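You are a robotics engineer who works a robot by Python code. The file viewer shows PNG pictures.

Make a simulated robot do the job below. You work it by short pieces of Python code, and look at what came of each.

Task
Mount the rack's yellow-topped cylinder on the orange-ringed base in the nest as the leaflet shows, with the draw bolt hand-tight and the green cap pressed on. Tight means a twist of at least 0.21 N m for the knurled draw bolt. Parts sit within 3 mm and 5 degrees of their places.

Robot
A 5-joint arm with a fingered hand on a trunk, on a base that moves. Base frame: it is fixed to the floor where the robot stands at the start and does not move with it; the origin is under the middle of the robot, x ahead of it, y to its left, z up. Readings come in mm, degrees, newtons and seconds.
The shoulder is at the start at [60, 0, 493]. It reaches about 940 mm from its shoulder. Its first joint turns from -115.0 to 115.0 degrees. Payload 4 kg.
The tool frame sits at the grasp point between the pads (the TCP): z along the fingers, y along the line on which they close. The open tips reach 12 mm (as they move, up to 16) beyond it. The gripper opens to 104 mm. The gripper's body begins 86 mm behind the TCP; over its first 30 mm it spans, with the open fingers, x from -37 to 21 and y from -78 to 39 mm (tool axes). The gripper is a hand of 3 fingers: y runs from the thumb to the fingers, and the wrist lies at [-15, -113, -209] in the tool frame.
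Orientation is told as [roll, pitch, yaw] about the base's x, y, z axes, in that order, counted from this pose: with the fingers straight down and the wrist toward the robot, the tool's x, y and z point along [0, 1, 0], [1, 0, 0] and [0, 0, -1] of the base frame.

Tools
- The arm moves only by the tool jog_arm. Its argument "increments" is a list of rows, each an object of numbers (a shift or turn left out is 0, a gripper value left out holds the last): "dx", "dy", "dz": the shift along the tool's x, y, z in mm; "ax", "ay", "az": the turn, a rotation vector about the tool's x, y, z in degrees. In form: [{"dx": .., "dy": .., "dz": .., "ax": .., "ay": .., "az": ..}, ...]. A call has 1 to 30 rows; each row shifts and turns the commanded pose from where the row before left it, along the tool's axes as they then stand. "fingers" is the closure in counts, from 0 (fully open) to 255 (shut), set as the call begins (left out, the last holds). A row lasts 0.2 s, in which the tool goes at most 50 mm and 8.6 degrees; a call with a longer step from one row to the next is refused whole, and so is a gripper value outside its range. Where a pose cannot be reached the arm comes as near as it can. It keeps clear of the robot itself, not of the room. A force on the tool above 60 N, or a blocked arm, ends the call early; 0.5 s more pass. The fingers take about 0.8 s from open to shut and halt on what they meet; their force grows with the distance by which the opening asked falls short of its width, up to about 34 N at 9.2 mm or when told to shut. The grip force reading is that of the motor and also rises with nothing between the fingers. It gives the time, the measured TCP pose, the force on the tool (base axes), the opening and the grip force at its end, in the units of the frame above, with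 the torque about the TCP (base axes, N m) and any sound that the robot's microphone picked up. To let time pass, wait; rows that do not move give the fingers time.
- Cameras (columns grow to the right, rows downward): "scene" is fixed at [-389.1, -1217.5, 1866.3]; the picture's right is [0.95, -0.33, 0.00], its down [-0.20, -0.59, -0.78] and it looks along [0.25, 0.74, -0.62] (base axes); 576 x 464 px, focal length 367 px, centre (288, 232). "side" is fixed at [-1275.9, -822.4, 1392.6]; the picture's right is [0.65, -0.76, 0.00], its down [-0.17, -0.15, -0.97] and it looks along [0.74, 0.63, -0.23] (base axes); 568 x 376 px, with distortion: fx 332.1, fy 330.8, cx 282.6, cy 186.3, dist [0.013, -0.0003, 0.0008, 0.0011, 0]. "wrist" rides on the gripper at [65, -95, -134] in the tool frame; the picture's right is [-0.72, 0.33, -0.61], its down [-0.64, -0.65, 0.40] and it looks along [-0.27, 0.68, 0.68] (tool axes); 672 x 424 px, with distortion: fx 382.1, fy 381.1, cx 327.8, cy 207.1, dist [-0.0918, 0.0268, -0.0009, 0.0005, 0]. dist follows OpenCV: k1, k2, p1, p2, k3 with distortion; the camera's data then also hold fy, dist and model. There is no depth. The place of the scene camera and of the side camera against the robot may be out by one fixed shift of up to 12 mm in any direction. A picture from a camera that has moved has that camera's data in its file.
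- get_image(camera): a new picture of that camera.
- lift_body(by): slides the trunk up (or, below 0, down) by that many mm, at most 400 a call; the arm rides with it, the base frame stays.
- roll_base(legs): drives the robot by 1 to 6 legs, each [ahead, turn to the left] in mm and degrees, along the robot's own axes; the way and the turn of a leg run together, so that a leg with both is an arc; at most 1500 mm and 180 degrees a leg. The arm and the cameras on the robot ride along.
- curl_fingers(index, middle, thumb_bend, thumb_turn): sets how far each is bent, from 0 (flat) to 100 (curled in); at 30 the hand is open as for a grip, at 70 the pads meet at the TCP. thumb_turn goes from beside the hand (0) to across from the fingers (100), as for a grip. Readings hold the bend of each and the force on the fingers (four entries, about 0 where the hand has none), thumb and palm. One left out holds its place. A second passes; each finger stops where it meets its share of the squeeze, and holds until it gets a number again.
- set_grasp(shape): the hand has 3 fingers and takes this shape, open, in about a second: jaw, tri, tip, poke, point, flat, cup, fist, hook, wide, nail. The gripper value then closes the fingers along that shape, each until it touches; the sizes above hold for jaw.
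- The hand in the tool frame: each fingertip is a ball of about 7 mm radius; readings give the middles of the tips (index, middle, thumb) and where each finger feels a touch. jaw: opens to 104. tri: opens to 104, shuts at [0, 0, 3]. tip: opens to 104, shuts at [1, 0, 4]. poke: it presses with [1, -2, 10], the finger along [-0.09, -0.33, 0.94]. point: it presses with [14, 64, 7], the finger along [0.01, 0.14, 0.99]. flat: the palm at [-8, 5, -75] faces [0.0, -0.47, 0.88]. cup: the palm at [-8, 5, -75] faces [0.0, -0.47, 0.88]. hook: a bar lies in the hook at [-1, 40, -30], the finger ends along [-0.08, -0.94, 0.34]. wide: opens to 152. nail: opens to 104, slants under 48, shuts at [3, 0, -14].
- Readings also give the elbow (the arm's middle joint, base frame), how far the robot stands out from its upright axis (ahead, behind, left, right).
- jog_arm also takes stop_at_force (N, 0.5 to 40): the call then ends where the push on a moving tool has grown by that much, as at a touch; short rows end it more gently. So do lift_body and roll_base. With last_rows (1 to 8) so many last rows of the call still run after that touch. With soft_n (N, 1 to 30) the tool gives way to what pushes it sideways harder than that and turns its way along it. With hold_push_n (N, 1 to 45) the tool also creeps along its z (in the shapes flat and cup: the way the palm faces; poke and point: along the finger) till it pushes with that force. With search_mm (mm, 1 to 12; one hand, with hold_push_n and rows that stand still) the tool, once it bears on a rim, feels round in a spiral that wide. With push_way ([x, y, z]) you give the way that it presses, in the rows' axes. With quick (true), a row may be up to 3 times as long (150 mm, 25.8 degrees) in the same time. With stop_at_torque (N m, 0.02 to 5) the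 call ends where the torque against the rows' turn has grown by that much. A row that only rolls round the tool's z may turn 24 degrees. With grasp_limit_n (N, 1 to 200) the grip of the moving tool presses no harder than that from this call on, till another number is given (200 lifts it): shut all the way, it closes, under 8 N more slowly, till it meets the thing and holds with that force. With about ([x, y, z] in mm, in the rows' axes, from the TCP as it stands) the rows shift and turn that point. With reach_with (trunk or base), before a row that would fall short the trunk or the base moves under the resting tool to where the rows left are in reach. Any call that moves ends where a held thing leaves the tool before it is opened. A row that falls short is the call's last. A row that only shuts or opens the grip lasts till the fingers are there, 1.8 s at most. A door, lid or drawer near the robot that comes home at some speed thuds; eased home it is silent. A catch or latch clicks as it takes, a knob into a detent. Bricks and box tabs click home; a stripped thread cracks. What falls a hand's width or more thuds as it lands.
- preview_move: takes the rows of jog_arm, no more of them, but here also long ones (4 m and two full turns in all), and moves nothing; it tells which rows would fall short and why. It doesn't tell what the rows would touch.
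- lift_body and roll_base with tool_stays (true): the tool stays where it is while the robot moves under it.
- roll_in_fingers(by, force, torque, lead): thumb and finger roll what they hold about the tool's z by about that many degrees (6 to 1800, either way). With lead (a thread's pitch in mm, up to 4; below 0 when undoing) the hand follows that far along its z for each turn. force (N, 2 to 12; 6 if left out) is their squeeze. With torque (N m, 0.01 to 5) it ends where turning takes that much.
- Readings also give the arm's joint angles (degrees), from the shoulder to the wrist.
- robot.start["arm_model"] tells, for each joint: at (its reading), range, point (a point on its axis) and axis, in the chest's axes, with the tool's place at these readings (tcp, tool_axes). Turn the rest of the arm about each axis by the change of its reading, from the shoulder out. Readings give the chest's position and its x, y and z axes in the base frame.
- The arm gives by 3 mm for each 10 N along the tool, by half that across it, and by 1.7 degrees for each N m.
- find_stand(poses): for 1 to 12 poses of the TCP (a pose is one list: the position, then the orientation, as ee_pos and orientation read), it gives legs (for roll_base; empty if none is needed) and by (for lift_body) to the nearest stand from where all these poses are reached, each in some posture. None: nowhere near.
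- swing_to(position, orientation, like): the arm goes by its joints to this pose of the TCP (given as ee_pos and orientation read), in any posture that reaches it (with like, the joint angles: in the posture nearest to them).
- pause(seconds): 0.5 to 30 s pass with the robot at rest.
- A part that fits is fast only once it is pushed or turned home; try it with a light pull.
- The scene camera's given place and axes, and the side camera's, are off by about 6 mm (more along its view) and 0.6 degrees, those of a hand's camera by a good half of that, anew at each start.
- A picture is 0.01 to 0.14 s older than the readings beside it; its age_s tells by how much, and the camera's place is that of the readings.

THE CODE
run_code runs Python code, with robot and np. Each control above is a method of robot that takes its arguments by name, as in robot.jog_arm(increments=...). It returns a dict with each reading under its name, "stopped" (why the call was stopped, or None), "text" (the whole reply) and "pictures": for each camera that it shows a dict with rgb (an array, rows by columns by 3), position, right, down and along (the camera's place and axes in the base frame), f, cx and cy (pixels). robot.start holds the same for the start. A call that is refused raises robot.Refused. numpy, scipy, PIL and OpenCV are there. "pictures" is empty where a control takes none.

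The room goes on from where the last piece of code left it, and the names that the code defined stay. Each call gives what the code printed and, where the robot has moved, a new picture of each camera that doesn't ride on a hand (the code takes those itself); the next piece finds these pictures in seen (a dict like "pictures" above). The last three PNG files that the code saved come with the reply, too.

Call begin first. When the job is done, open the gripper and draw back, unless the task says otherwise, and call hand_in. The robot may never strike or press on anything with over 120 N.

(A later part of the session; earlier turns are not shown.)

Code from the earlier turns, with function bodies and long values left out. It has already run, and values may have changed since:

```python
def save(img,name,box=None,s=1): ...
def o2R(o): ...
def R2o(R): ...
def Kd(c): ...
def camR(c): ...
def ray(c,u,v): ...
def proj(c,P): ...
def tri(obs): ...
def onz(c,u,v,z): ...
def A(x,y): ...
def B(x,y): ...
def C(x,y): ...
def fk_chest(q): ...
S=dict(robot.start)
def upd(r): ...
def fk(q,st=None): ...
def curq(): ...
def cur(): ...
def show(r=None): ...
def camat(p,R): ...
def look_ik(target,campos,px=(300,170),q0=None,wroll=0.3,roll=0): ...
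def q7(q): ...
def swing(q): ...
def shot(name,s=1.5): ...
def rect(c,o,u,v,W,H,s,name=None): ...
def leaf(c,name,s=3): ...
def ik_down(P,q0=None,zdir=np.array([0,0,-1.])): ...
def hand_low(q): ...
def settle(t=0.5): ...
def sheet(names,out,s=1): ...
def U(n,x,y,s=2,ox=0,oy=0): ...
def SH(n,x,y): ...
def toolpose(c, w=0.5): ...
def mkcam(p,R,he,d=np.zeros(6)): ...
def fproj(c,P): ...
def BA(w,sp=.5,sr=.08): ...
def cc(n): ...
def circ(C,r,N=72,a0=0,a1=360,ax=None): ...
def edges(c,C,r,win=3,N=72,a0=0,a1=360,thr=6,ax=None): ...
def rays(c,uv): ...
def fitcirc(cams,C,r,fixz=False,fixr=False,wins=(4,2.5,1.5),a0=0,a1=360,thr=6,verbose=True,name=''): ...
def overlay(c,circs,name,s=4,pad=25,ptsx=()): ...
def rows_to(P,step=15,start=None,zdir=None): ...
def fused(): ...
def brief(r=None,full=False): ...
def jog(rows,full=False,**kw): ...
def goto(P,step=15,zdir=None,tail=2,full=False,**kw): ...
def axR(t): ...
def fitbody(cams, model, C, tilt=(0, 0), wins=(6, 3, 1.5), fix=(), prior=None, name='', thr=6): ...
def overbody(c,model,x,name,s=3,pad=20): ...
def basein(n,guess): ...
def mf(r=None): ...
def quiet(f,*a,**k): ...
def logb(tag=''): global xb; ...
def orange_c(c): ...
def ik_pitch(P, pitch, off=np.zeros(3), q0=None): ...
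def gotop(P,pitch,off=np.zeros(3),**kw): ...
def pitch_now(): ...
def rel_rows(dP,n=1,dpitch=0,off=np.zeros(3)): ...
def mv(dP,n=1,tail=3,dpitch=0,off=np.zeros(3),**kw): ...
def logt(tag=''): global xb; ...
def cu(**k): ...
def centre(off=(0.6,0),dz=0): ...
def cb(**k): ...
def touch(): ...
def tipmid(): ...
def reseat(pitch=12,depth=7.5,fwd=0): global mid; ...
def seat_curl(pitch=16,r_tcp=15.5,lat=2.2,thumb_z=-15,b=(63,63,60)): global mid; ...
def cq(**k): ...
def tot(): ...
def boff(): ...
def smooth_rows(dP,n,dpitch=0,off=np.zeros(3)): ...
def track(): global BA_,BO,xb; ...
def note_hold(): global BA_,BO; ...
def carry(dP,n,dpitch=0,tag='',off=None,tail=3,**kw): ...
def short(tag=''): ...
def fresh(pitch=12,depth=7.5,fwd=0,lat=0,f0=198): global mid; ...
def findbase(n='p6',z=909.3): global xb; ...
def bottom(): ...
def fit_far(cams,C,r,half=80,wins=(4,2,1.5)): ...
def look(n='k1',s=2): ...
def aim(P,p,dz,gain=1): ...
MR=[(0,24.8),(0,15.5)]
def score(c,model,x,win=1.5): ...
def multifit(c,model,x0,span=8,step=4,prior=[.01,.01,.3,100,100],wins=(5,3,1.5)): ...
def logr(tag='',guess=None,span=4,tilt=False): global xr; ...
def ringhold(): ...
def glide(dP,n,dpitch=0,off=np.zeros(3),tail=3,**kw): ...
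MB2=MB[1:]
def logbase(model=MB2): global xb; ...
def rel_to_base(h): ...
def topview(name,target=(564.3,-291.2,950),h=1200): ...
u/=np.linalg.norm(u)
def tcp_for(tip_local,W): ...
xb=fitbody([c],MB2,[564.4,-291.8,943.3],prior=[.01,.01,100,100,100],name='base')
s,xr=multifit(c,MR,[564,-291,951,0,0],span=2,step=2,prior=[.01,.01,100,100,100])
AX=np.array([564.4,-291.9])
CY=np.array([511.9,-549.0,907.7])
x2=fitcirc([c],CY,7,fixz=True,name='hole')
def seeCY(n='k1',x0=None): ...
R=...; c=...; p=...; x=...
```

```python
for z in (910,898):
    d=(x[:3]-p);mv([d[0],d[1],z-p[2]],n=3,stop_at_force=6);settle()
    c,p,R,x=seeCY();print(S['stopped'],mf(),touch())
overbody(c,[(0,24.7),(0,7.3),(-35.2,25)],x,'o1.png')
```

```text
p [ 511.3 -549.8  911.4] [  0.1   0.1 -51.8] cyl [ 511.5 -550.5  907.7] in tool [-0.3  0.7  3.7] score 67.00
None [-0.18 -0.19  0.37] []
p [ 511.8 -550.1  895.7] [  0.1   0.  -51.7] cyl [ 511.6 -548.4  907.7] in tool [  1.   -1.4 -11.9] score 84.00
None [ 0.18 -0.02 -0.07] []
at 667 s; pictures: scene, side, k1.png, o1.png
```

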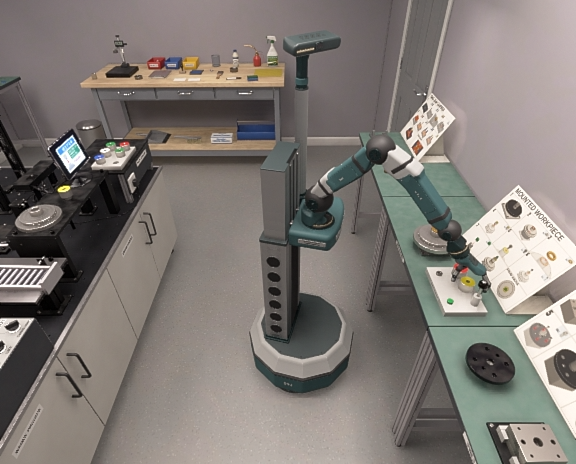

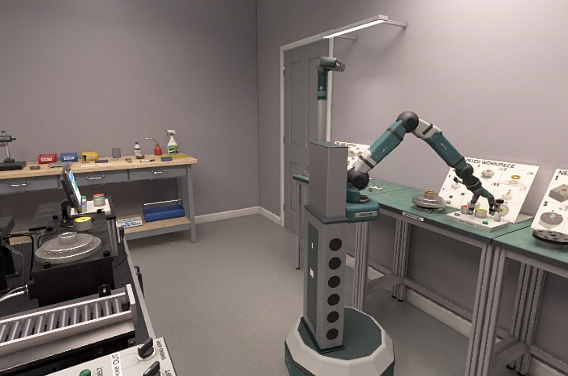

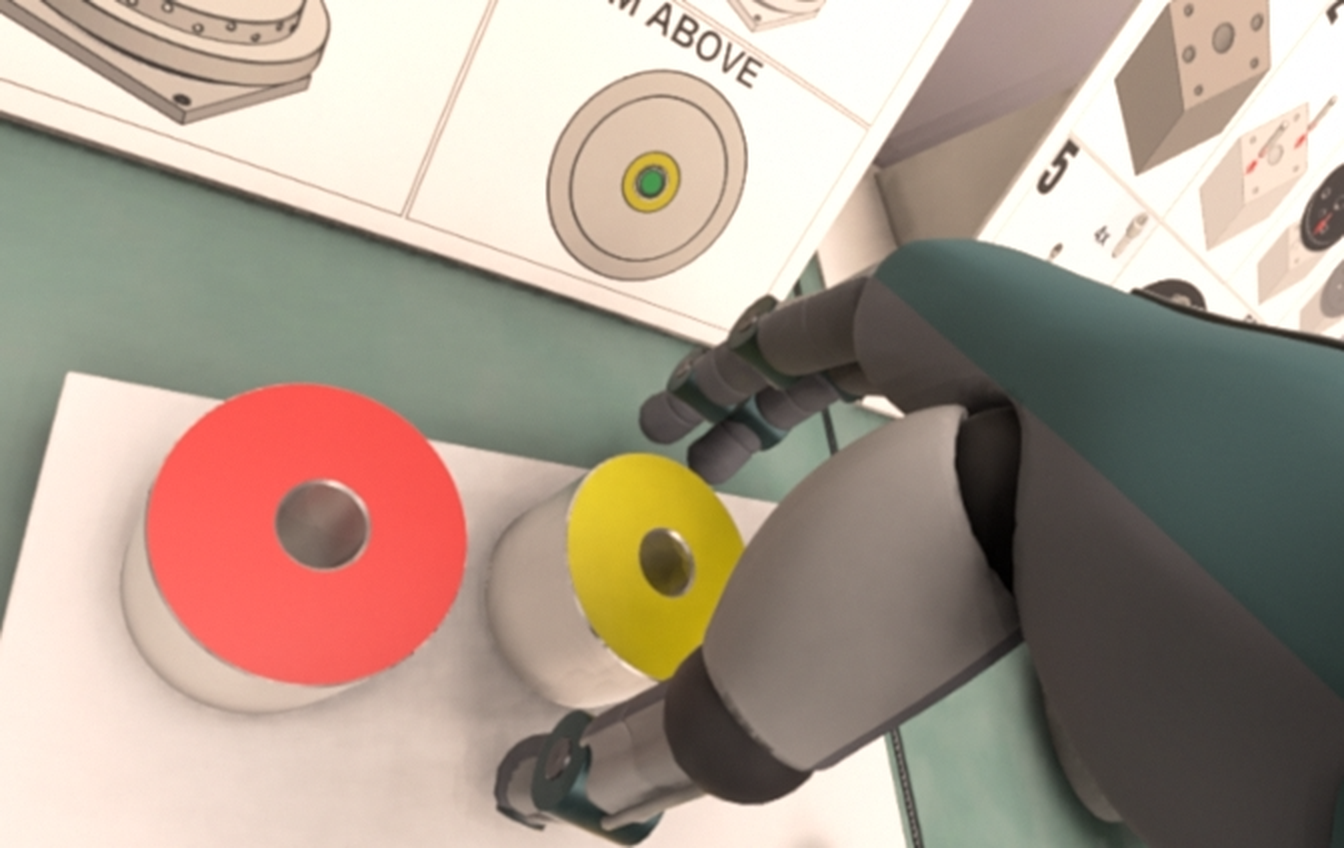

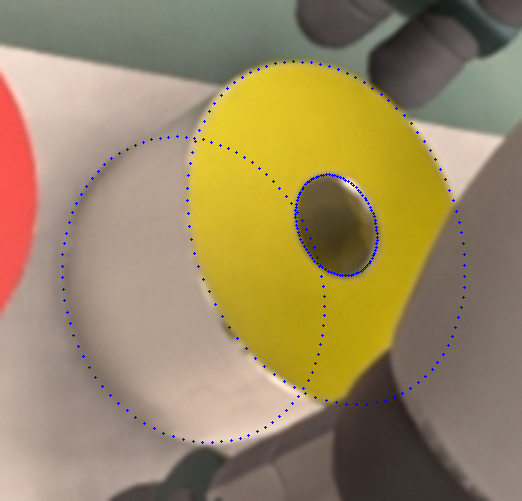

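```python
def st():
    L=S['text'].split('\n')
    print('  p',S['ee_pos'],'F',mf(),'M',S['moment'],'gap',S['finger_gap'],[l for l in L if l.startswith(('finger forces','touch','fingertips','sound'))],S['stopped'])
mv([0,0,0],tail=6,fingers=255,grasp_limit_n=6);settle();st()
c,p,R,x=seeCY()
mv([0,0,0],tail=4,fingers=255,grasp_limit_n=20);settle();st()
c,p,R,x=seeCY('g0')
```

```text
p [511.8, -550.0, 895.1] F [0.11 0.17 0.16] M [0.02, 0.02, -0.01] gap 42.3 ['finger forces: [2.9, 3.1, 0.1, 0.0, 6.2, 0.0]', 'fingertips: [[9.1, 27.5, 3.6], [-8.3, 25.9, 4.2], [-0.1, -31.3, 2.8]]', 'touch: [[6.5, 22.9, 4.5], [-7.2, 21.1, 3.5], [0.6, -27.2, 2.2]]'] None
p [ 511.7 -550.1  895.6] [  0.1   0.  -51.7] cyl [ 511.3 -548.1  907.7] in tool [  1.   -1.8 -12.1] score 70.00
  p [511.9, -550.2, 895.2] F [-0.05 -0.25  0.3 ] M [-0.05, 0.01, -0.04] gap 38.5 ['finger forces: [9.4, 9.6, 0.0, 0.0, 19.2, 0.0]', 'fingertips: [[9.7, 25.6, 3.8], [-9.5, 24.9, 3.9], [0.9, -30.7, 2.5]]', 'touch: [[8.5, 22.4, 4.2], [-7.2, 21.3, 4.5], [0.7, -26.4, 2.6]]'] None
p [ 511.7 -550.3  895.7] [  0.1   0.  -51.8] cyl [ 511.6 -548.3  907.7] in tool [  1.2  -1.6 -12. ] score 70.00
at 671 s; pictures: scene, side, k1.png, g0.png
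```

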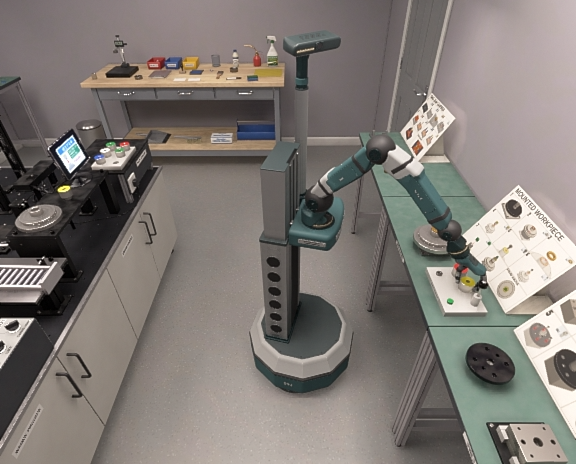

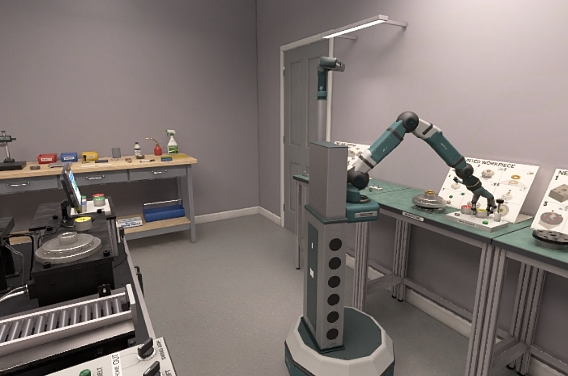

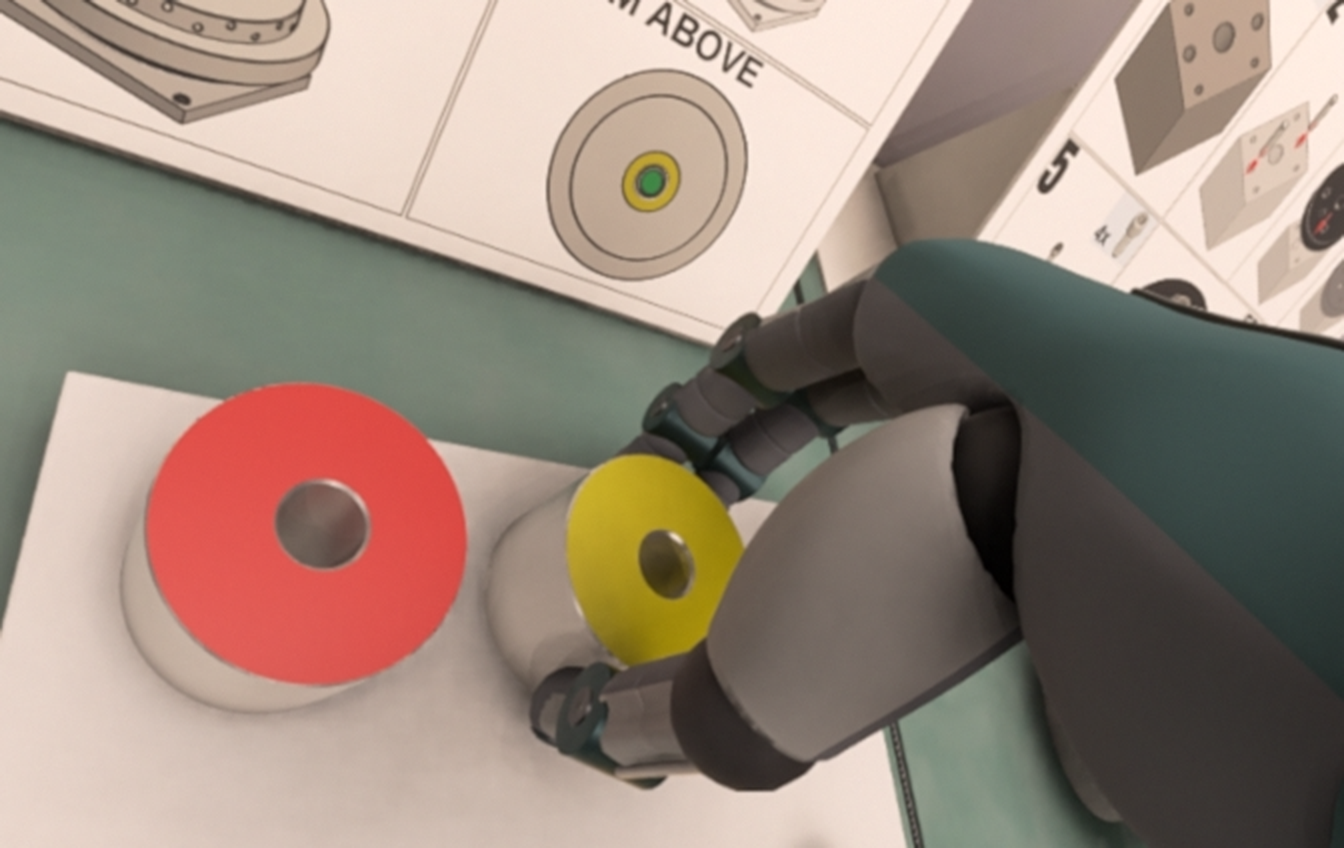

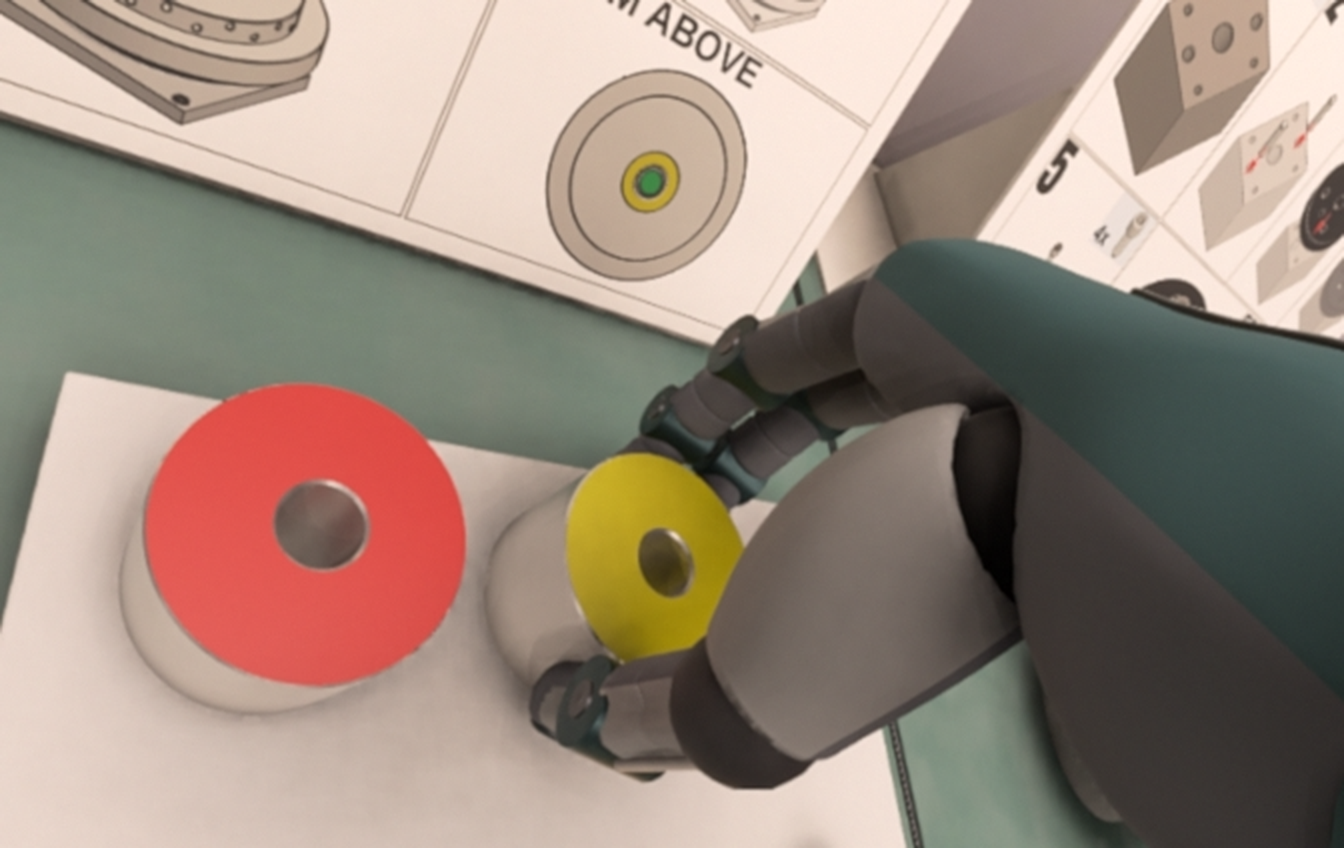

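```python
MC=[(0,24.7),(0,7.3),(-35.2,25)]
def inhand(model,h0,n='k1',prior=[.01,.01,.05,.02,.02],t0=(0,0),wins=(3,2,1.5)):
    c,(p,R)=look(n)
    x=quiet(fitbody,[c],model,p+R@h0,t0,wins=wins,prior=prior)
    h=(x[:3]-p)@R
    print('p',p.round(1),R2o(R).round(1),'obj',x.round(1),'in tool',h.round(1),'score',score(c,model,x))
    return c,p,R,x,h
h=np.array([1.1,-1.6,-12.0])
c,p,R,x,h=inhand(MC,h)
for d in (3,4,6,8,10):
    glide([0,0,d],3);st()
    c,p,R,x,h=inhand(MC,h)
    if h[2]>-8 or S['stopped']: break
overbody(c,MC,x,'o1.png')
```

```text
p [ 511.7 -550.3  895.7] [  0.1   0.  -51.8] obj [ 511.6 -548.3  907.7   -0.    -0.2] in tool [  1.1  -1.6 -12. ] score 94
  p [511.5, -549.9, 898.2] F [-0.16 -0.16 -1.9 ] M [0.02, 0.02, 0.02] gap 38.4 ['finger forces: [9.4, 9.5, 0.2, 0.0, 19.2, 0.1]', 'fingertips: [[9.7, 25.6, 3.8], [-9.5, 24.9, 3.9], [0.9, -30.7, 2.5]]', 'touch: [[7.7, 22.3, 3.9], [-7.2, 21.4, 4.0], [0.6, -26.7, 3.5]]'] None
p [ 511.1 -550.1  898.3] [  0.1   0.1 -51.8] obj [ 511.3 -550.   907.9   -1.1   -1.2] in tool [ 0.3  0.  -9.6] score 80
  p [510.3, -550.6, 901.3] F [-0.17 -0.1  -1.61] M [0.01, 0.01, 0.03] gap 38.1 ['finger forces: [9.1, 9.8, 0.1, 0.0, 19.3, 0.0]', 'fingertips: [[9.7, 25.6, 3.8], [-9.5, 24.9, 3.9], [0.1, -30.9, 3.8]]', 'touch: [[8.5, 21.7, 3.9], [-7.0, 21.3, 3.8], [0.3, -27.5, 2.8]]'] None
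p [ 510.9 -550.3  901.6] [  0.1   0.1 -51.8] obj [ 510.7 -548.8  913.    -0.1   -0.2] in tool [  0.8  -1.3 -11.4] score 94
  p [510.6, -549.6, 909.5] F [ 0.02  0.36 -2.03] M [0.03, 0.01, 0.02] gap 38.1 ['finger forces: [9.1, 9.9, 0.0, 0.0, 19.3, 0.1]', 'fingertips: [[9.7, 25.6, 3.8], [-9.5, 24.9, 3.9], [0.1, -30.9, 3.8]]', 'touch: [[8.0, 21.9, 3.9], [-6.7, 20.3, 4.0], [-0.2, -27.6, 3.1]]'] None
p [ 511.5 -549.5  909.5] [  0.1   0.  -51.8] obj [ 511.2 -547.8  921.1   -0.2    0.1] in tool [  0.9  -1.5 -11.7] score 98
  p [510.6, -548.9, 918.3] F [-0.27  0.29 -1.99] M [-0.01, 0.0, 0.02] gap 38.6 ['finger forces: [10.9, 10.3, 0.1, 0.0, 20.2, 0.0]', 'fingertips: [[9.0, 26.5, 3.8], [-9.5, 24.9, 3.9], [0.1, -30.9, 3.8]]', 'touch: [[6.6, 22.5, 4.0], [-7.5, 21.1, 4.0], [-0.4, -26.7, 3.2]]'] None
p [ 511.1 -548.5  918.5] [  0.1   0.  -51.7] obj [ 510.3 -547.1  930.1    0.3   -1.1] in tool [  0.4  -1.6 -11.6] score 97
  p [511.3, -548.3, 926.5] F [ 0.45  0.07 -2.07] M [0.0, 0.01, 0.02] gap 38.6 ['finger forces: [11.0, 10.8, 0.0, 0.1, 20.6, 0.0]', 'fingertips: [[9.0, 26.5, 3.8], [-9.5, 24.9, 3.9], [0.1, -30.9, 3.8]]', 'touch: [[6.9, 21.7, 3.8], [-8.0, 21.2, 3.5], [-1.0, -27.1, 3.2]]'] None
p [ 511.7 -549.   927.5] [  0.1   0.1 -51.8] obj [ 510.8 -547.2  939.8    0.2   -0.7] in tool [  0.5  -1.9 -12.3] score 94
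at 678 s; pictures: scene, side, k1.png, o1.png
```

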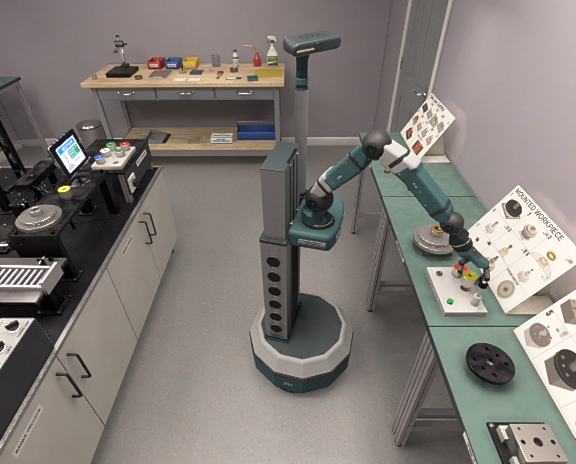

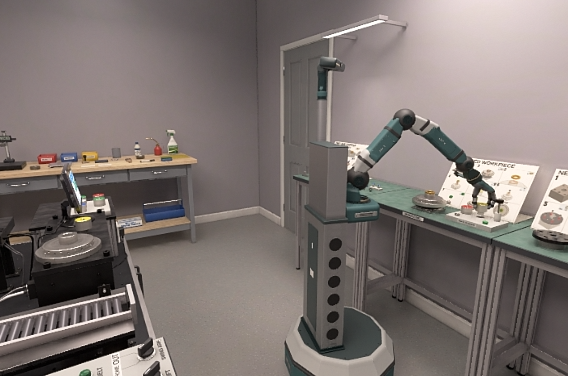

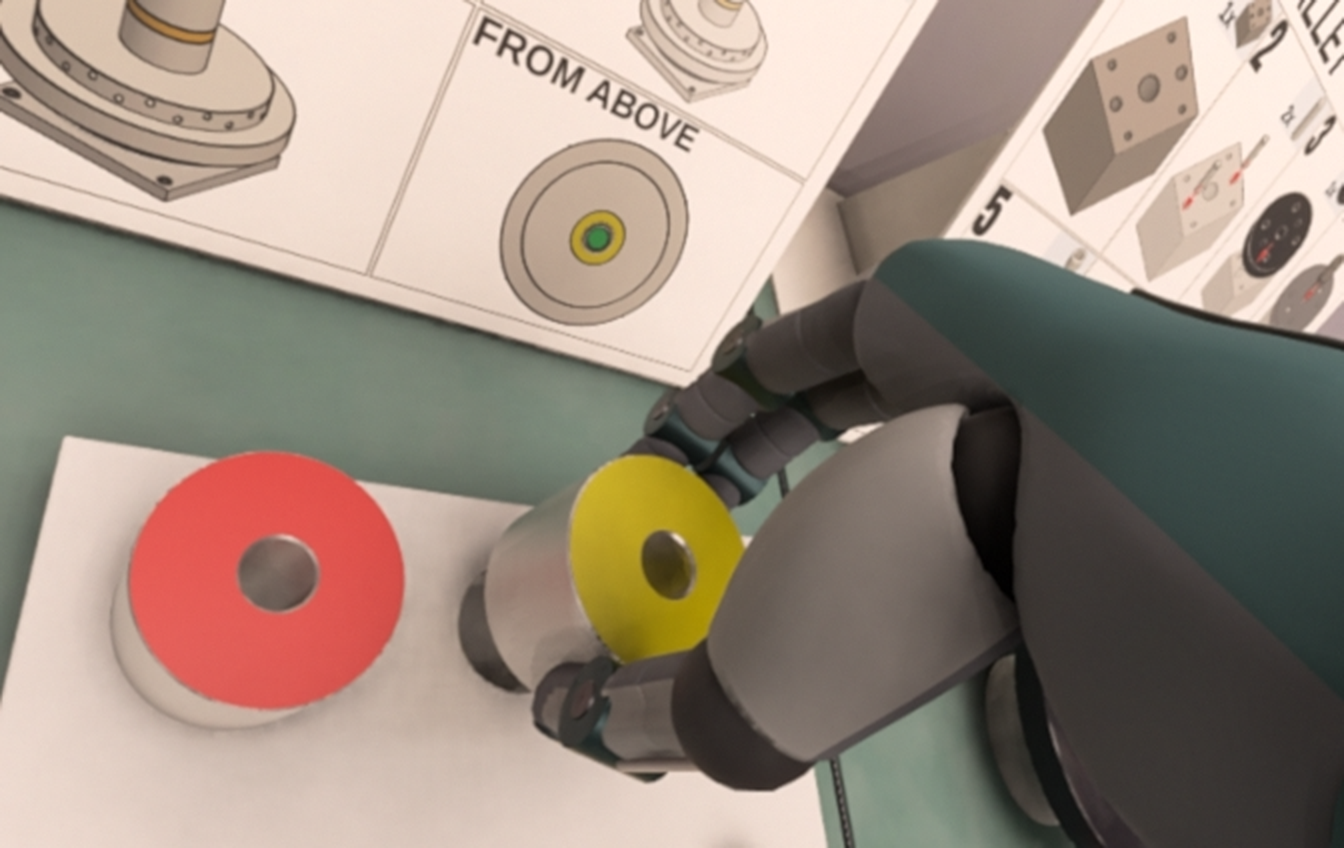

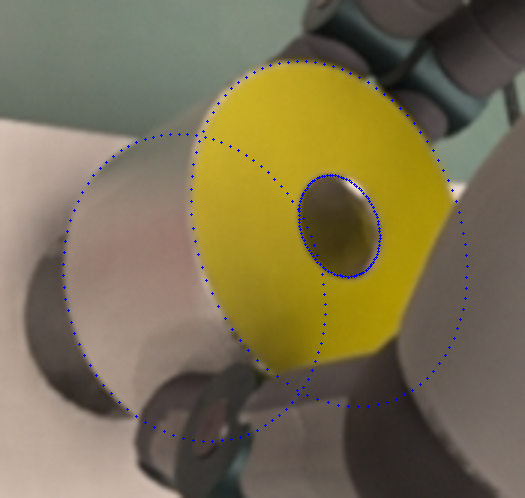

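```python
glide([0,0,115],10);st()
c,p,R,x,h=inhand(MC,h)
glide(np.r_[AX-p[:2]+[-0.5,0],0]*0.5,10);p,R=fused()
quiet(goto,np.r_[AX,1040],step=12);settle();st()
c,p,R,x,h=inhand(MC,h)
xb=fitbody([c],MB2,np.r_[AX,943.3],prior=[.01,.01,100,100,100],name='base')
xr=fitbody([c],MR,np.r_[AX,951],prior=[.01,.01,100,100,100],name='ring',wins=(3,2,1.5))
overbody(c,MR,xr,'o1.png')
```

```text
p [512.2, -551.6, 1042.7] F [ 0.11  0.12 -1.83] M [-0.03, -0.03, -0.02] gap 38.6 ['finger forces: [11.0, 10.9, 0.0, 0.1, 20.6, 0.0]', 'fingertips: [[8.2, 25.5, 3.8], [-9.5, 24.9, 3.9], [0.1, -30.9, 3.8]]', 'touch: [[6.6, 21.8, 4.3], [-7.3, 20.9, 4.6], [-0.4, -27.8, 2.4]]'] None
p [ 512.4 -551.2 1042.6] [  0.1   0.  -51.8] obj [ 511.6 -550.  1054.3    0.2   -1.2] in tool [  0.1  -1.4 -11.7] score 108
  p [563.5, -290.8, 1040.0] F [-0.2  -0.2  -2.01] M [0.02, 0.02, -0.03] gap 38.4 ['finger forces: [10.5, 11.6, 0.1, 0.0, 20.6, 0.0]', 'fingertips: [[8.2, 25.5, 3.8], [-9.5, 24.9, 3.9], [0.1, -30.9, 3.8]]', 'touch: [[7.0, 21.8, 4.1], [-7.3, 21.3, 4.1], [0.4, -26.2, 3.4]]'] None
p [ 564.1 -291.3 1039.8] [ -0.    0.1 -27. ] obj [ 562.6 -290.4 1052.     0.4   -0.5] in tool [  0.2  -1.7 -12.2] score 116
base [ 564.57 -290.06  943.3    -0.     -0.  ] n 83 mad 0.17
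ring [ 565.06 -291.32  951.      0.      0.  ] n 101 mad 0.28
at 687 s; pictures: scene, side, k1.png, o1.png
```

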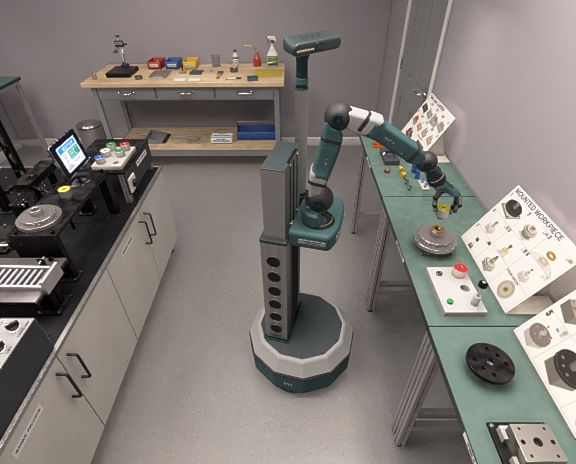

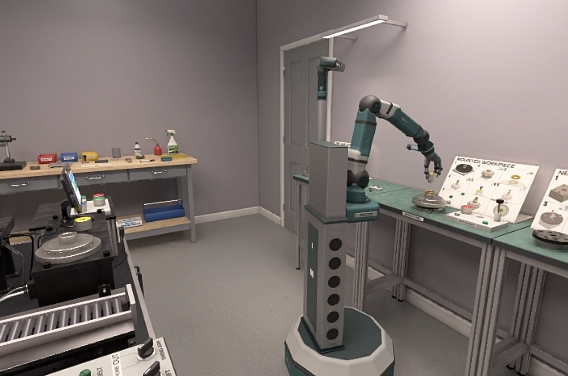

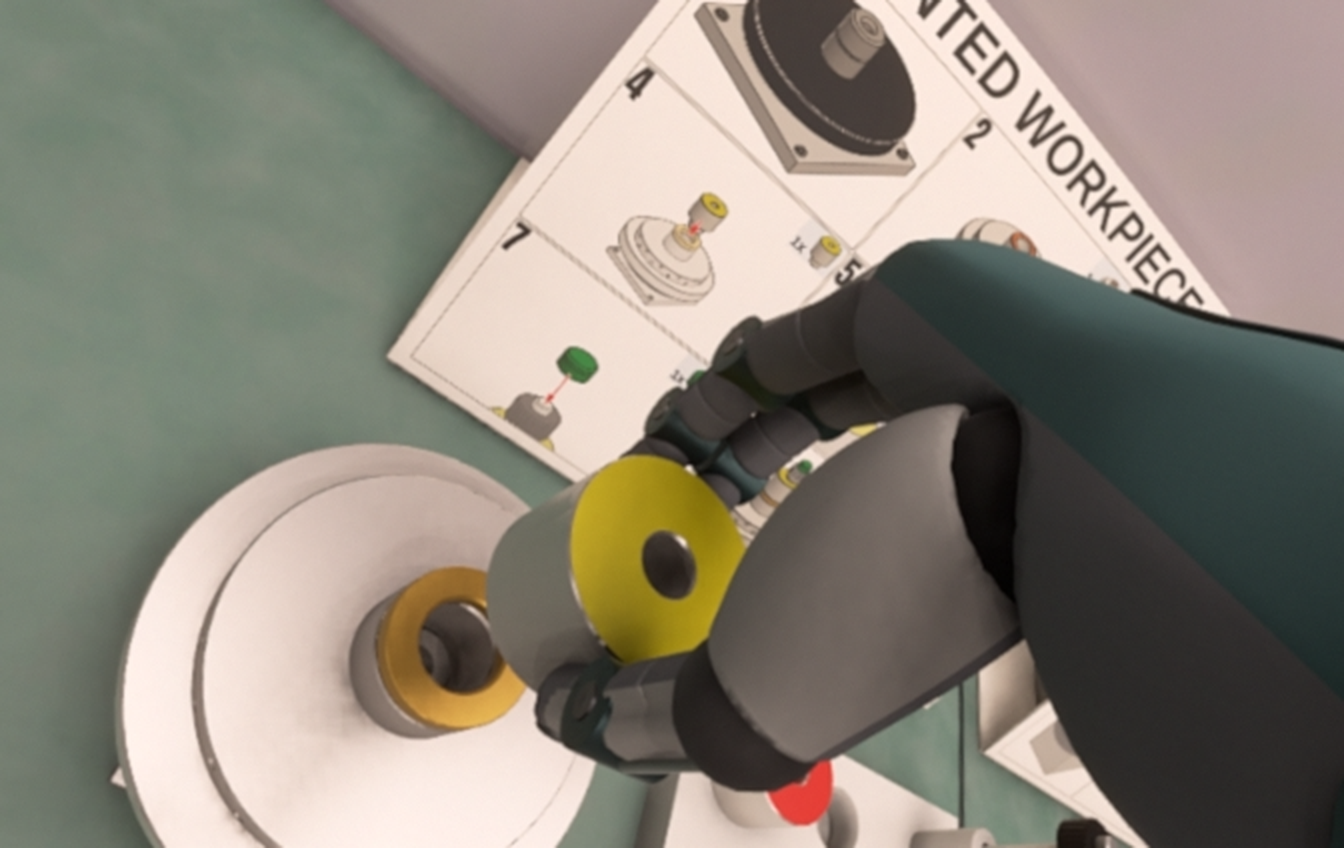

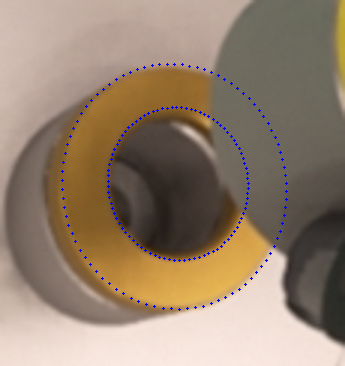

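```python
def spig(n='k1'):
    global h
    c,p,R,x,h=quiet(inhand,MC,h,n)
    xb=quiet(fitbody,[c],MB2,np.r_[AX,943.3],prior=[.01,.01,100,100,100])
    xr=quiet(fitbody,[c],MR,np.r_[AX,951],prior=[.01,.01,100,100,100],wins=(3,2,1.5))
    tip=x[:3]-axR(x[3:])[:,2]*50
    tip2=p+R@np.array([0.5,-1.6,38])
    print('p',p.round(1),R2o(R).round(1),'h',h.round(1),'tilt',x[3:].round(1),'tip',tip.round(1),tip2.round(1),'base',xb[:2].round(1),'ring',xr[:2].round(1),'F',mf())
    return c,p,R,x,xb,xr,(tip+tip2)/2
c,p,R,x,xb,xr,tip=spig()
for z in (1020,1005,997):
    tg=(xb[:2]+xr[:2]+AX)/3
    mv(np.r_[tg-tip[:2],z-p[2]],n=4,stop_at_force=3);settle()
    c,p,R,x,xb,xr,tip=spig()
overbody(c,MR,xr,'o1.png',s=5)
```

```text
p [ 564.1 -291.3 1039.8] [ -0.    0.1 -27. ] h [  0.2  -1.7 -12.2] tilt [ 0.3 -0.6] tip [ 563.1 -290.1 1002. ] [ 562.8 -290.1 1001.8] base [ 564.5 -290.1] ring [ 565.1 -291.3] F [-0.2  -0.2  -2.01]
p [ 566.4 -292.4 1020.4] [  0.    0.2 -27. ] h [  0.9  -1.5 -12.1] tilt [-0.7  0.7] tip [ 564.9 -291.5  982.5] [ 565.2 -291.2  982.4] base [ 564.6 -290.7] ring [ 565.1 -292.5] F [-0.75  0.32 -1.87]
p [ 564.4 -292.8 1005.3] [ -0.    0.2 -27. ] h [  0.6  -1.7 -12. ] tilt [-0.6  0.6] tip [ 562.6 -292.   967.3] [ 563.1 -291.6  967.3] base [ 564.1 -290.9] ring [ 564.6 -292.6] F [-0.02 -0.59 -2.02]
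p [ 567.2 -291.9  996.6] [  0.    0.2 -26.9] h [  0.7  -1.8 -12. ] tilt [-0.6  0.6] tip [ 565.4 -291.1  958.6] [ 565.9 -290.6  958.6] base [ 563.8 -290.5] ring [ 564.6 -292. ] F [-0.16  0.   -2.23]
at 693 s; pictures: scene, side, k1.png, o1.png
```

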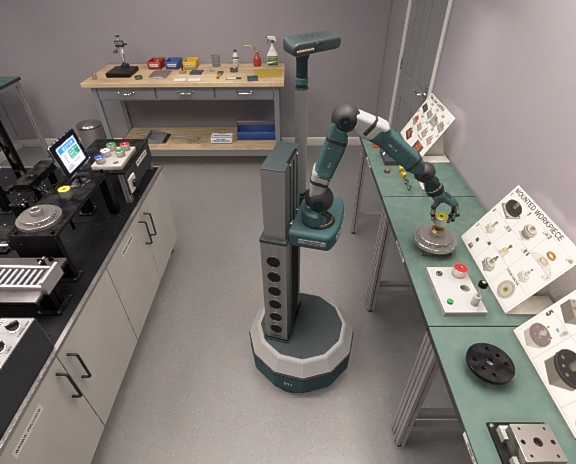

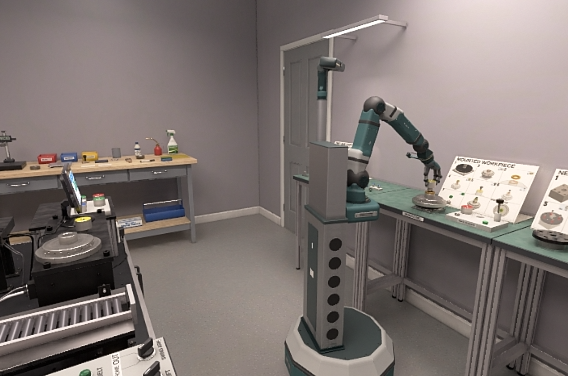

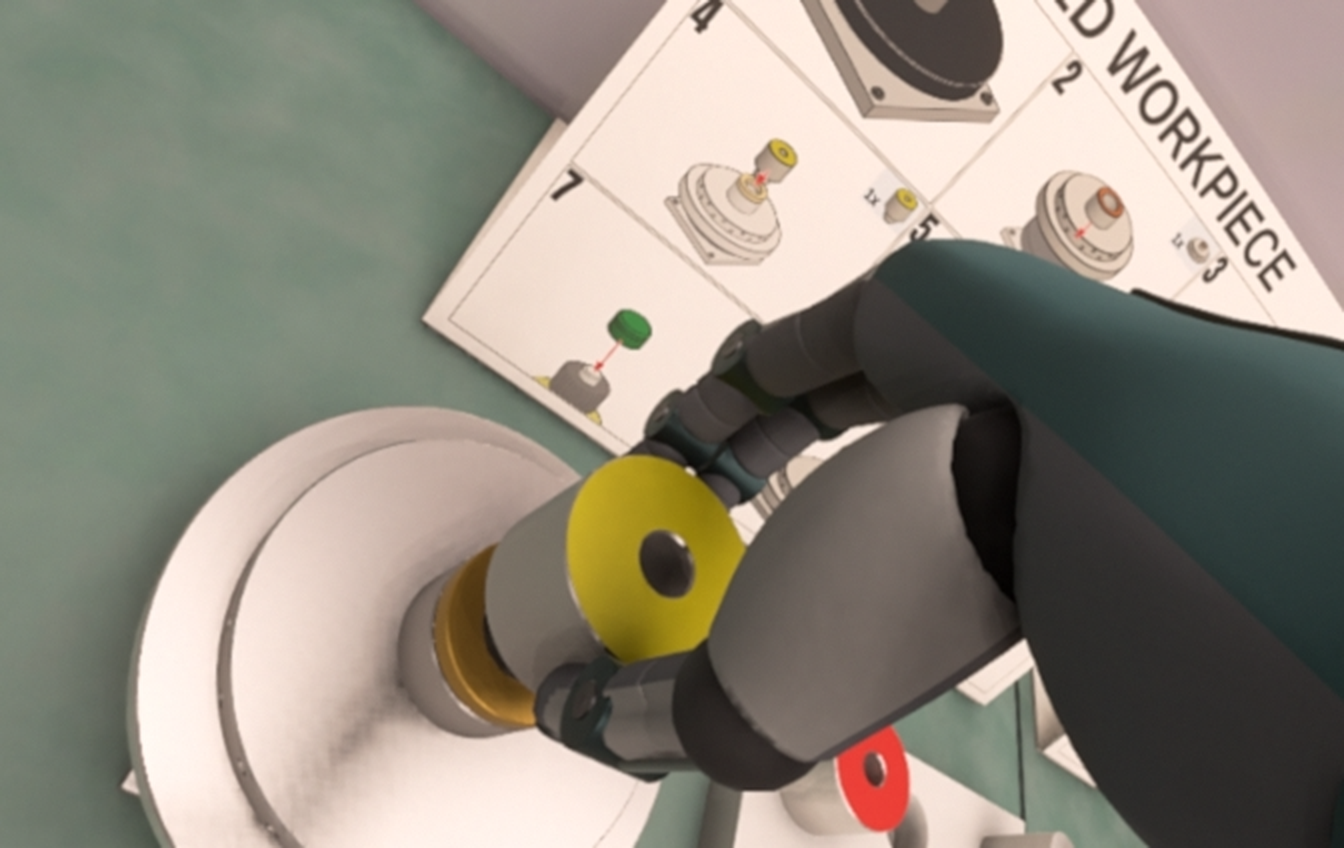

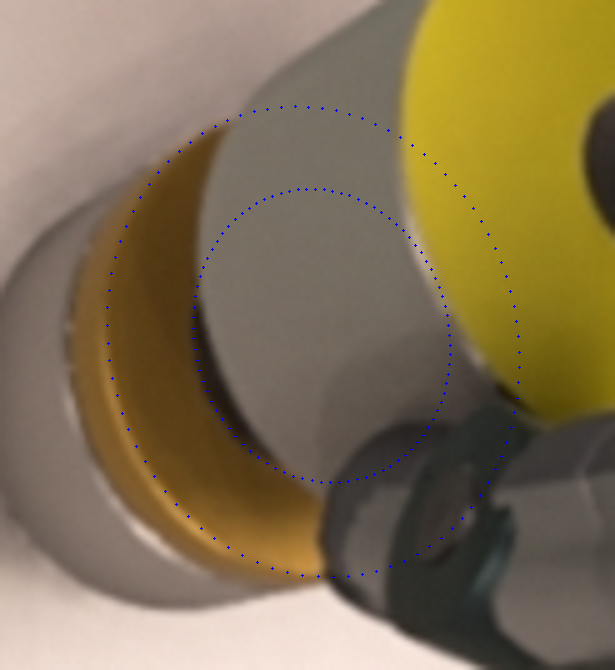

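```python
for i in range(14):
    tg=(xb[:2]+xr[:2])/2
    e=tg-tip[:2]
    mv(np.r_[np.clip(e*0.6,-1,1),-2.0],n=2,stop_at_force=3);settle()
    c,p,R,x,xb,xr,tip=spig()
    if mf()[2]>0.5: break
st()
overbody(c,MR,xr,'o1.png',s=5)
```

```text
p [ 566.1 -293.4  995.1] [  0.    0.2 -26.9] h [  0.7  -1.7 -12. ] tilt [-0.6  0.6] tip [ 564.4 -292.6  957. ] [ 564.8 -292.1  957.1] base [ 564.1 -291.6] ring [ 564.7 -293.3] F [-0.04 -0.04 -2.03]
p [ 567.4 -291.8  992.7] [ -0.    0.1 -26.9] h [  0.6  -1.7 -12. ] tilt [-0.7  0.5] tip [ 565.7 -291.   954.7] [ 566.1 -290.6  954.7] base [ 565. -290.] ring [ 565.7 -291.5] F [ 0.12 -0.18 -1.93]
p [ 566.1 -293.5  990.5] [ -0.1   0.2 -26.9] h [  0.7  -1.8 -12.1] tilt [-0.8  0.6] tip [ 564.3 -292.7  952.6] [ 564.7 -292.3  952.5] base [ 564.3 -291. ] ring [ 565.  -292.4] F [ 0.09  0.2  -1.84]
p [ 565.6 -293.7  989.1] [ -0.    0.1 -26.9] h [  0.7  -1.8 -12. ] tilt [-0.7  0.5] tip [ 563.8 -292.9  951.1] [ 564.3 -292.5  951.1] base [ 563.9 -291.3] ring [ 564.5 -292.8] F [-0.11 -0.49 -1.86]
p [ 565.9 -292.4  987.7] [  0.    0.2 -26.8] h [  0.9  -1.8 -12.2] tilt [-0.9  0.6] tip [ 564.2 -291.6  949.9] [ 564.6 -291.2  949.7] base [ 564.5 -291.2] ring [ 564.2 -292. ] F [ 0.17 -0.15 -2.02]
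p [ 565.3 -292.8  986.1] [ -0.    0.2 -26.8] h [  0.8  -1.8 -12.1] tilt [-0.7  0.6] tip [ 563.6 -291.9  948.2] [ 564.  -291.6  948.1] base [ 563.8 -291.6] ring [ 563.5 -292.5] F [ 0.09  0.29 -1.91]
p [ 565.9 -294.1  983.2] [ -0.1   0.2 -26.9] h [  1.6  -2.  -11.9] tilt [-0.9  0.3] tip [ 564.7 -292.5  945.2] [ 564.6 -292.9  945.3] base [ 564.2 -291.8] ring [ 564.2 -292.3] F [-0.45  0.47 -1.9 ]
p [ 565.3 -292.9  980.6] [  0.    0.1 -26.9] h [  0.9  -2.  -12.1] tilt [-0.9  0.4] tip [ 563.6 -292.   942.7] [ 564.  -291.6  942.6] base [ 563.7 -291.2] ring [ 563.3 -291.2] F [ 0.12  0.24 -2.11]
p [ 565.9 -291.5  979.3] [ -0.    0.1 -27. ] h [  0.9  -2.  -12.1] tilt [-1.1  0.3] tip [ 564.3 -290.8  941.4] [ 564.6 -290.3  941.3] base [ 564.8 -290.2] ring [ 566.2 -292.4] F [ 0.85 -0.01 -2.46]
p [ 565.  -293.   976.7] [  0.    0.2 -26.9] h [  1.3  -2.  -12.2] tilt [-1.1  0.7] tip [ 563.2 -292.   939. ] [ 563.7 -291.8  938.7] base [ 563.4 -291.5] ring [ 565.4 -292.5] F [ 0.06 -0.1  -1.46]
p [ 566.3 -292.3  974.2] [ -0.    0.1 -27. ] h [  1.6  -2.4 -12.8] tilt [-0.6  1.1] tip [ 563.9 -290.4  937. ] [ 565.  -291.1  936.2] base [ 564.4 -290.9] ring [ 564.  -290.6] F [ 0.15  0.01 -1.89]
p [ 566.  -292.4  973.1] [  0.1   0.1 -27. ] h [  0.9  -2.7 -12.8] tilt [-0.1  0.5] tip [ 563.6 -290.5  935.9] [ 564.7 -291.2  935.1] base [ 563.8 -291. ] ring [ 563.8 -290.4] F [-0.1  -0.14 -1.59]
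p [ 566.2 -292.4  972.9] [  0.1   0.  -26.9] h [  1.   -2.9 -13.4] tilt [0.1 0.7] tip [ 563.5 -290.1  936.3] [ 565.  -291.1  934.9] base [ 564.  -291.1] ring [ 563.9 -290.5] F [-0.96 -0.73 -0.51]
p [ 566.  -292.7  972.6] [  0.    0.  -26.9] h [  0.9  -2.9 -13.6] tilt [0.4 0.5] tip [ 563.3 -290.3  936.3] [ 564.8 -291.5  934.6] base [ 563.8 -291.4] ring [ 564.1 -290.9] F [-0.59 -1.15  2.26]
  p [566.0, -292.4, 972.8] F [-0.59 -1.15  2.26] M [-0.04, -0.01, 0.03] gap 37.8 ['finger forces: [10.2, 11.7, 0.1, 0.0, 20.4, 0.0]', 'fingertips: [[9.3, 25.4, 3.8], [-9.5, 24.9, 3.9], [-1.3, -31.1, 3.3]]', 'touch: [[7.5, 22.5, 2.7], [-7.2, 21.1, 4.6], [-0.4, -27.3, 3.4]]'] None
at 717 s; pictures: scene, side, k1.png, o1.png
```

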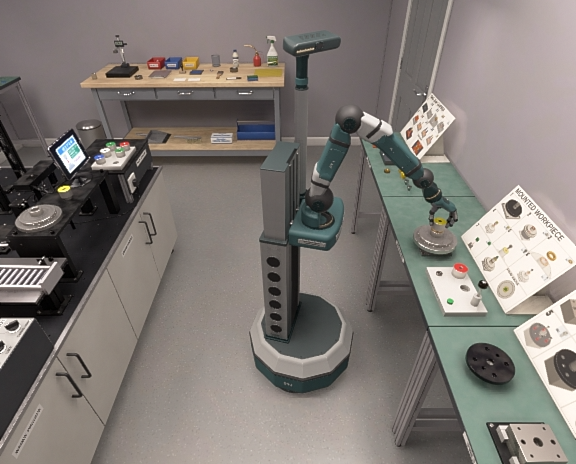

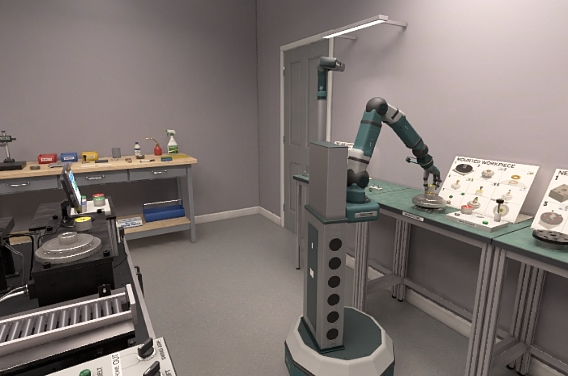

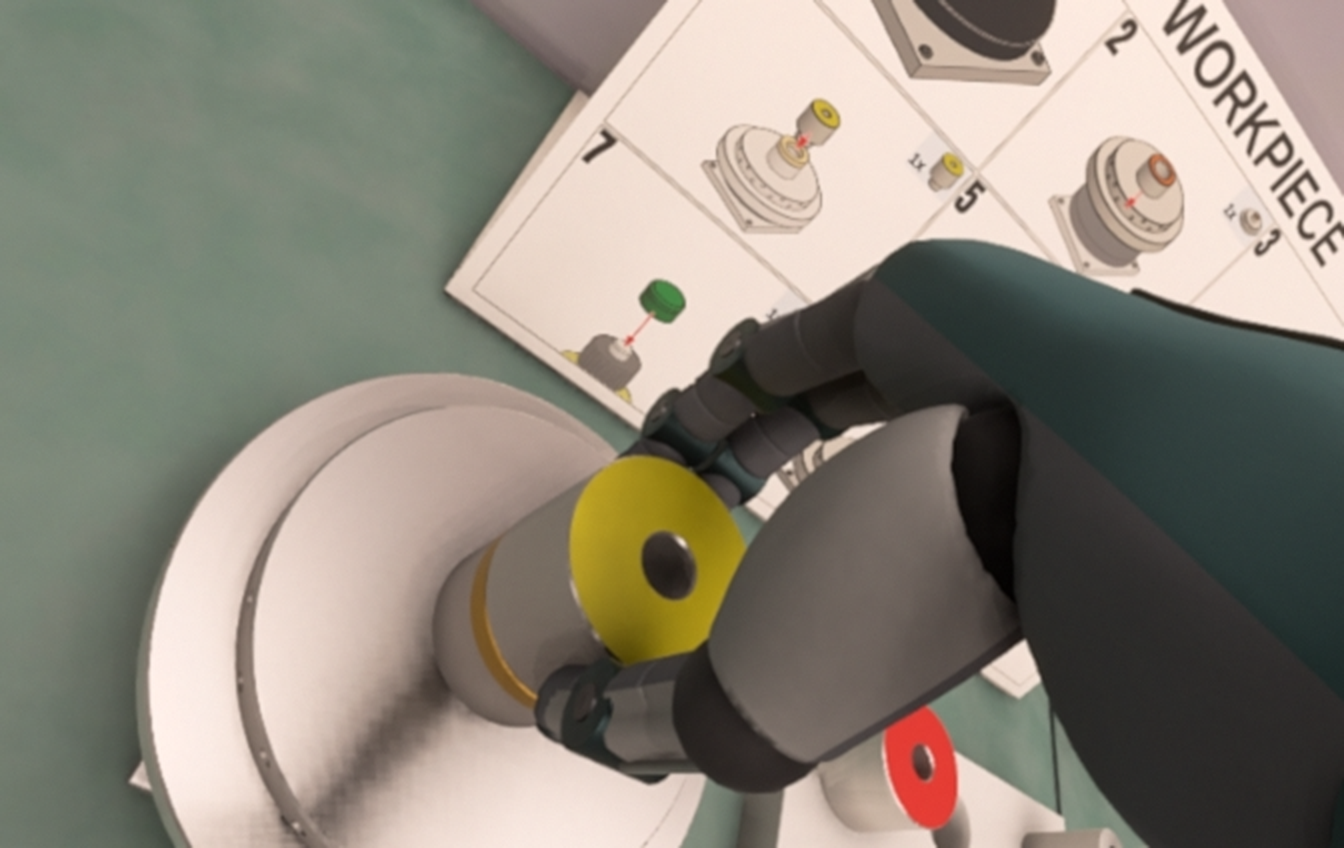

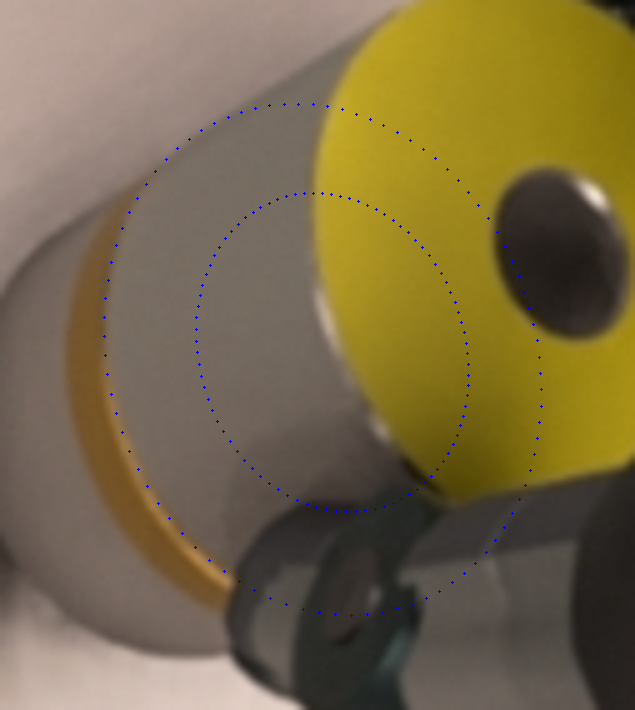

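```python
mv([0,0,0.8],tail=1)
mv([0,0,0],tail=4,fingers=70);st()
glide([0,0,70],8);st()
c,(p,R)=look('k1')
x=fitbody([c],MC,np.r_[AX,986],prior=[.01,.01,.05,.02,.02],name='cyl',wins=(3,2,1.5))
c=topview('t3',target=(564.3,-291.2,986),h=1240)
xb=fitbody([c],MB2,[564.4,-291.8,943.3],prior=[.01,.01,100,100,100],name='base')
x=fitbody([c,cc('k1')],MC[:2],np.r_[AX,986],prior=[.01,.01,.01,100,100],name='cyl',wins=(3,2,1.5))
overbody(c,MC[:2],x,'o1.png',s=6)
```

```text
p [566.4, -292.3, 974.0] F [-0.09 -0.29 -0.19] M [0.02, 0.02, 0.03] gap 76.3 ['finger forces: [0.0, 0.1, 0.0, 0.0, 0.1, 0.2]', 'fingertips: [[9.1, 43.8, 3.7], [-8.6, 44.3, 2.9], [0.5, -46.9, 3.2]]'] None
  p [565.9, -294.4, 1040.7] F [ 0.25 -0.03  0.05] M [0.0, -0.01, 0.02] gap 76.3 ['finger forces: [0.0, 0.0, 0.1, 0.0, 0.0, 0.0]', 'fingertips: [[9.1, 43.8, 3.7], [-8.6, 44.3, 2.9], [0.5, -46.9, 3.2]]'] None
cyl [ 564.62 -292.15  984.44    0.      0.72] n 177 mad 0.10
[ 566.721 -276.202 1239.244] (np.float64(1021.8865377550331), np.float64(116.23121470778044))
base [ 564.95 -292.37  943.3    -0.      0.  ] n 129 mad 0.32
cyl [ 565.1  -291.51  984.96    0.      0.  ] n 267 mad 0.26
at 725 s; pictures: scene, side, k1.png, t3.png, o1.png
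```

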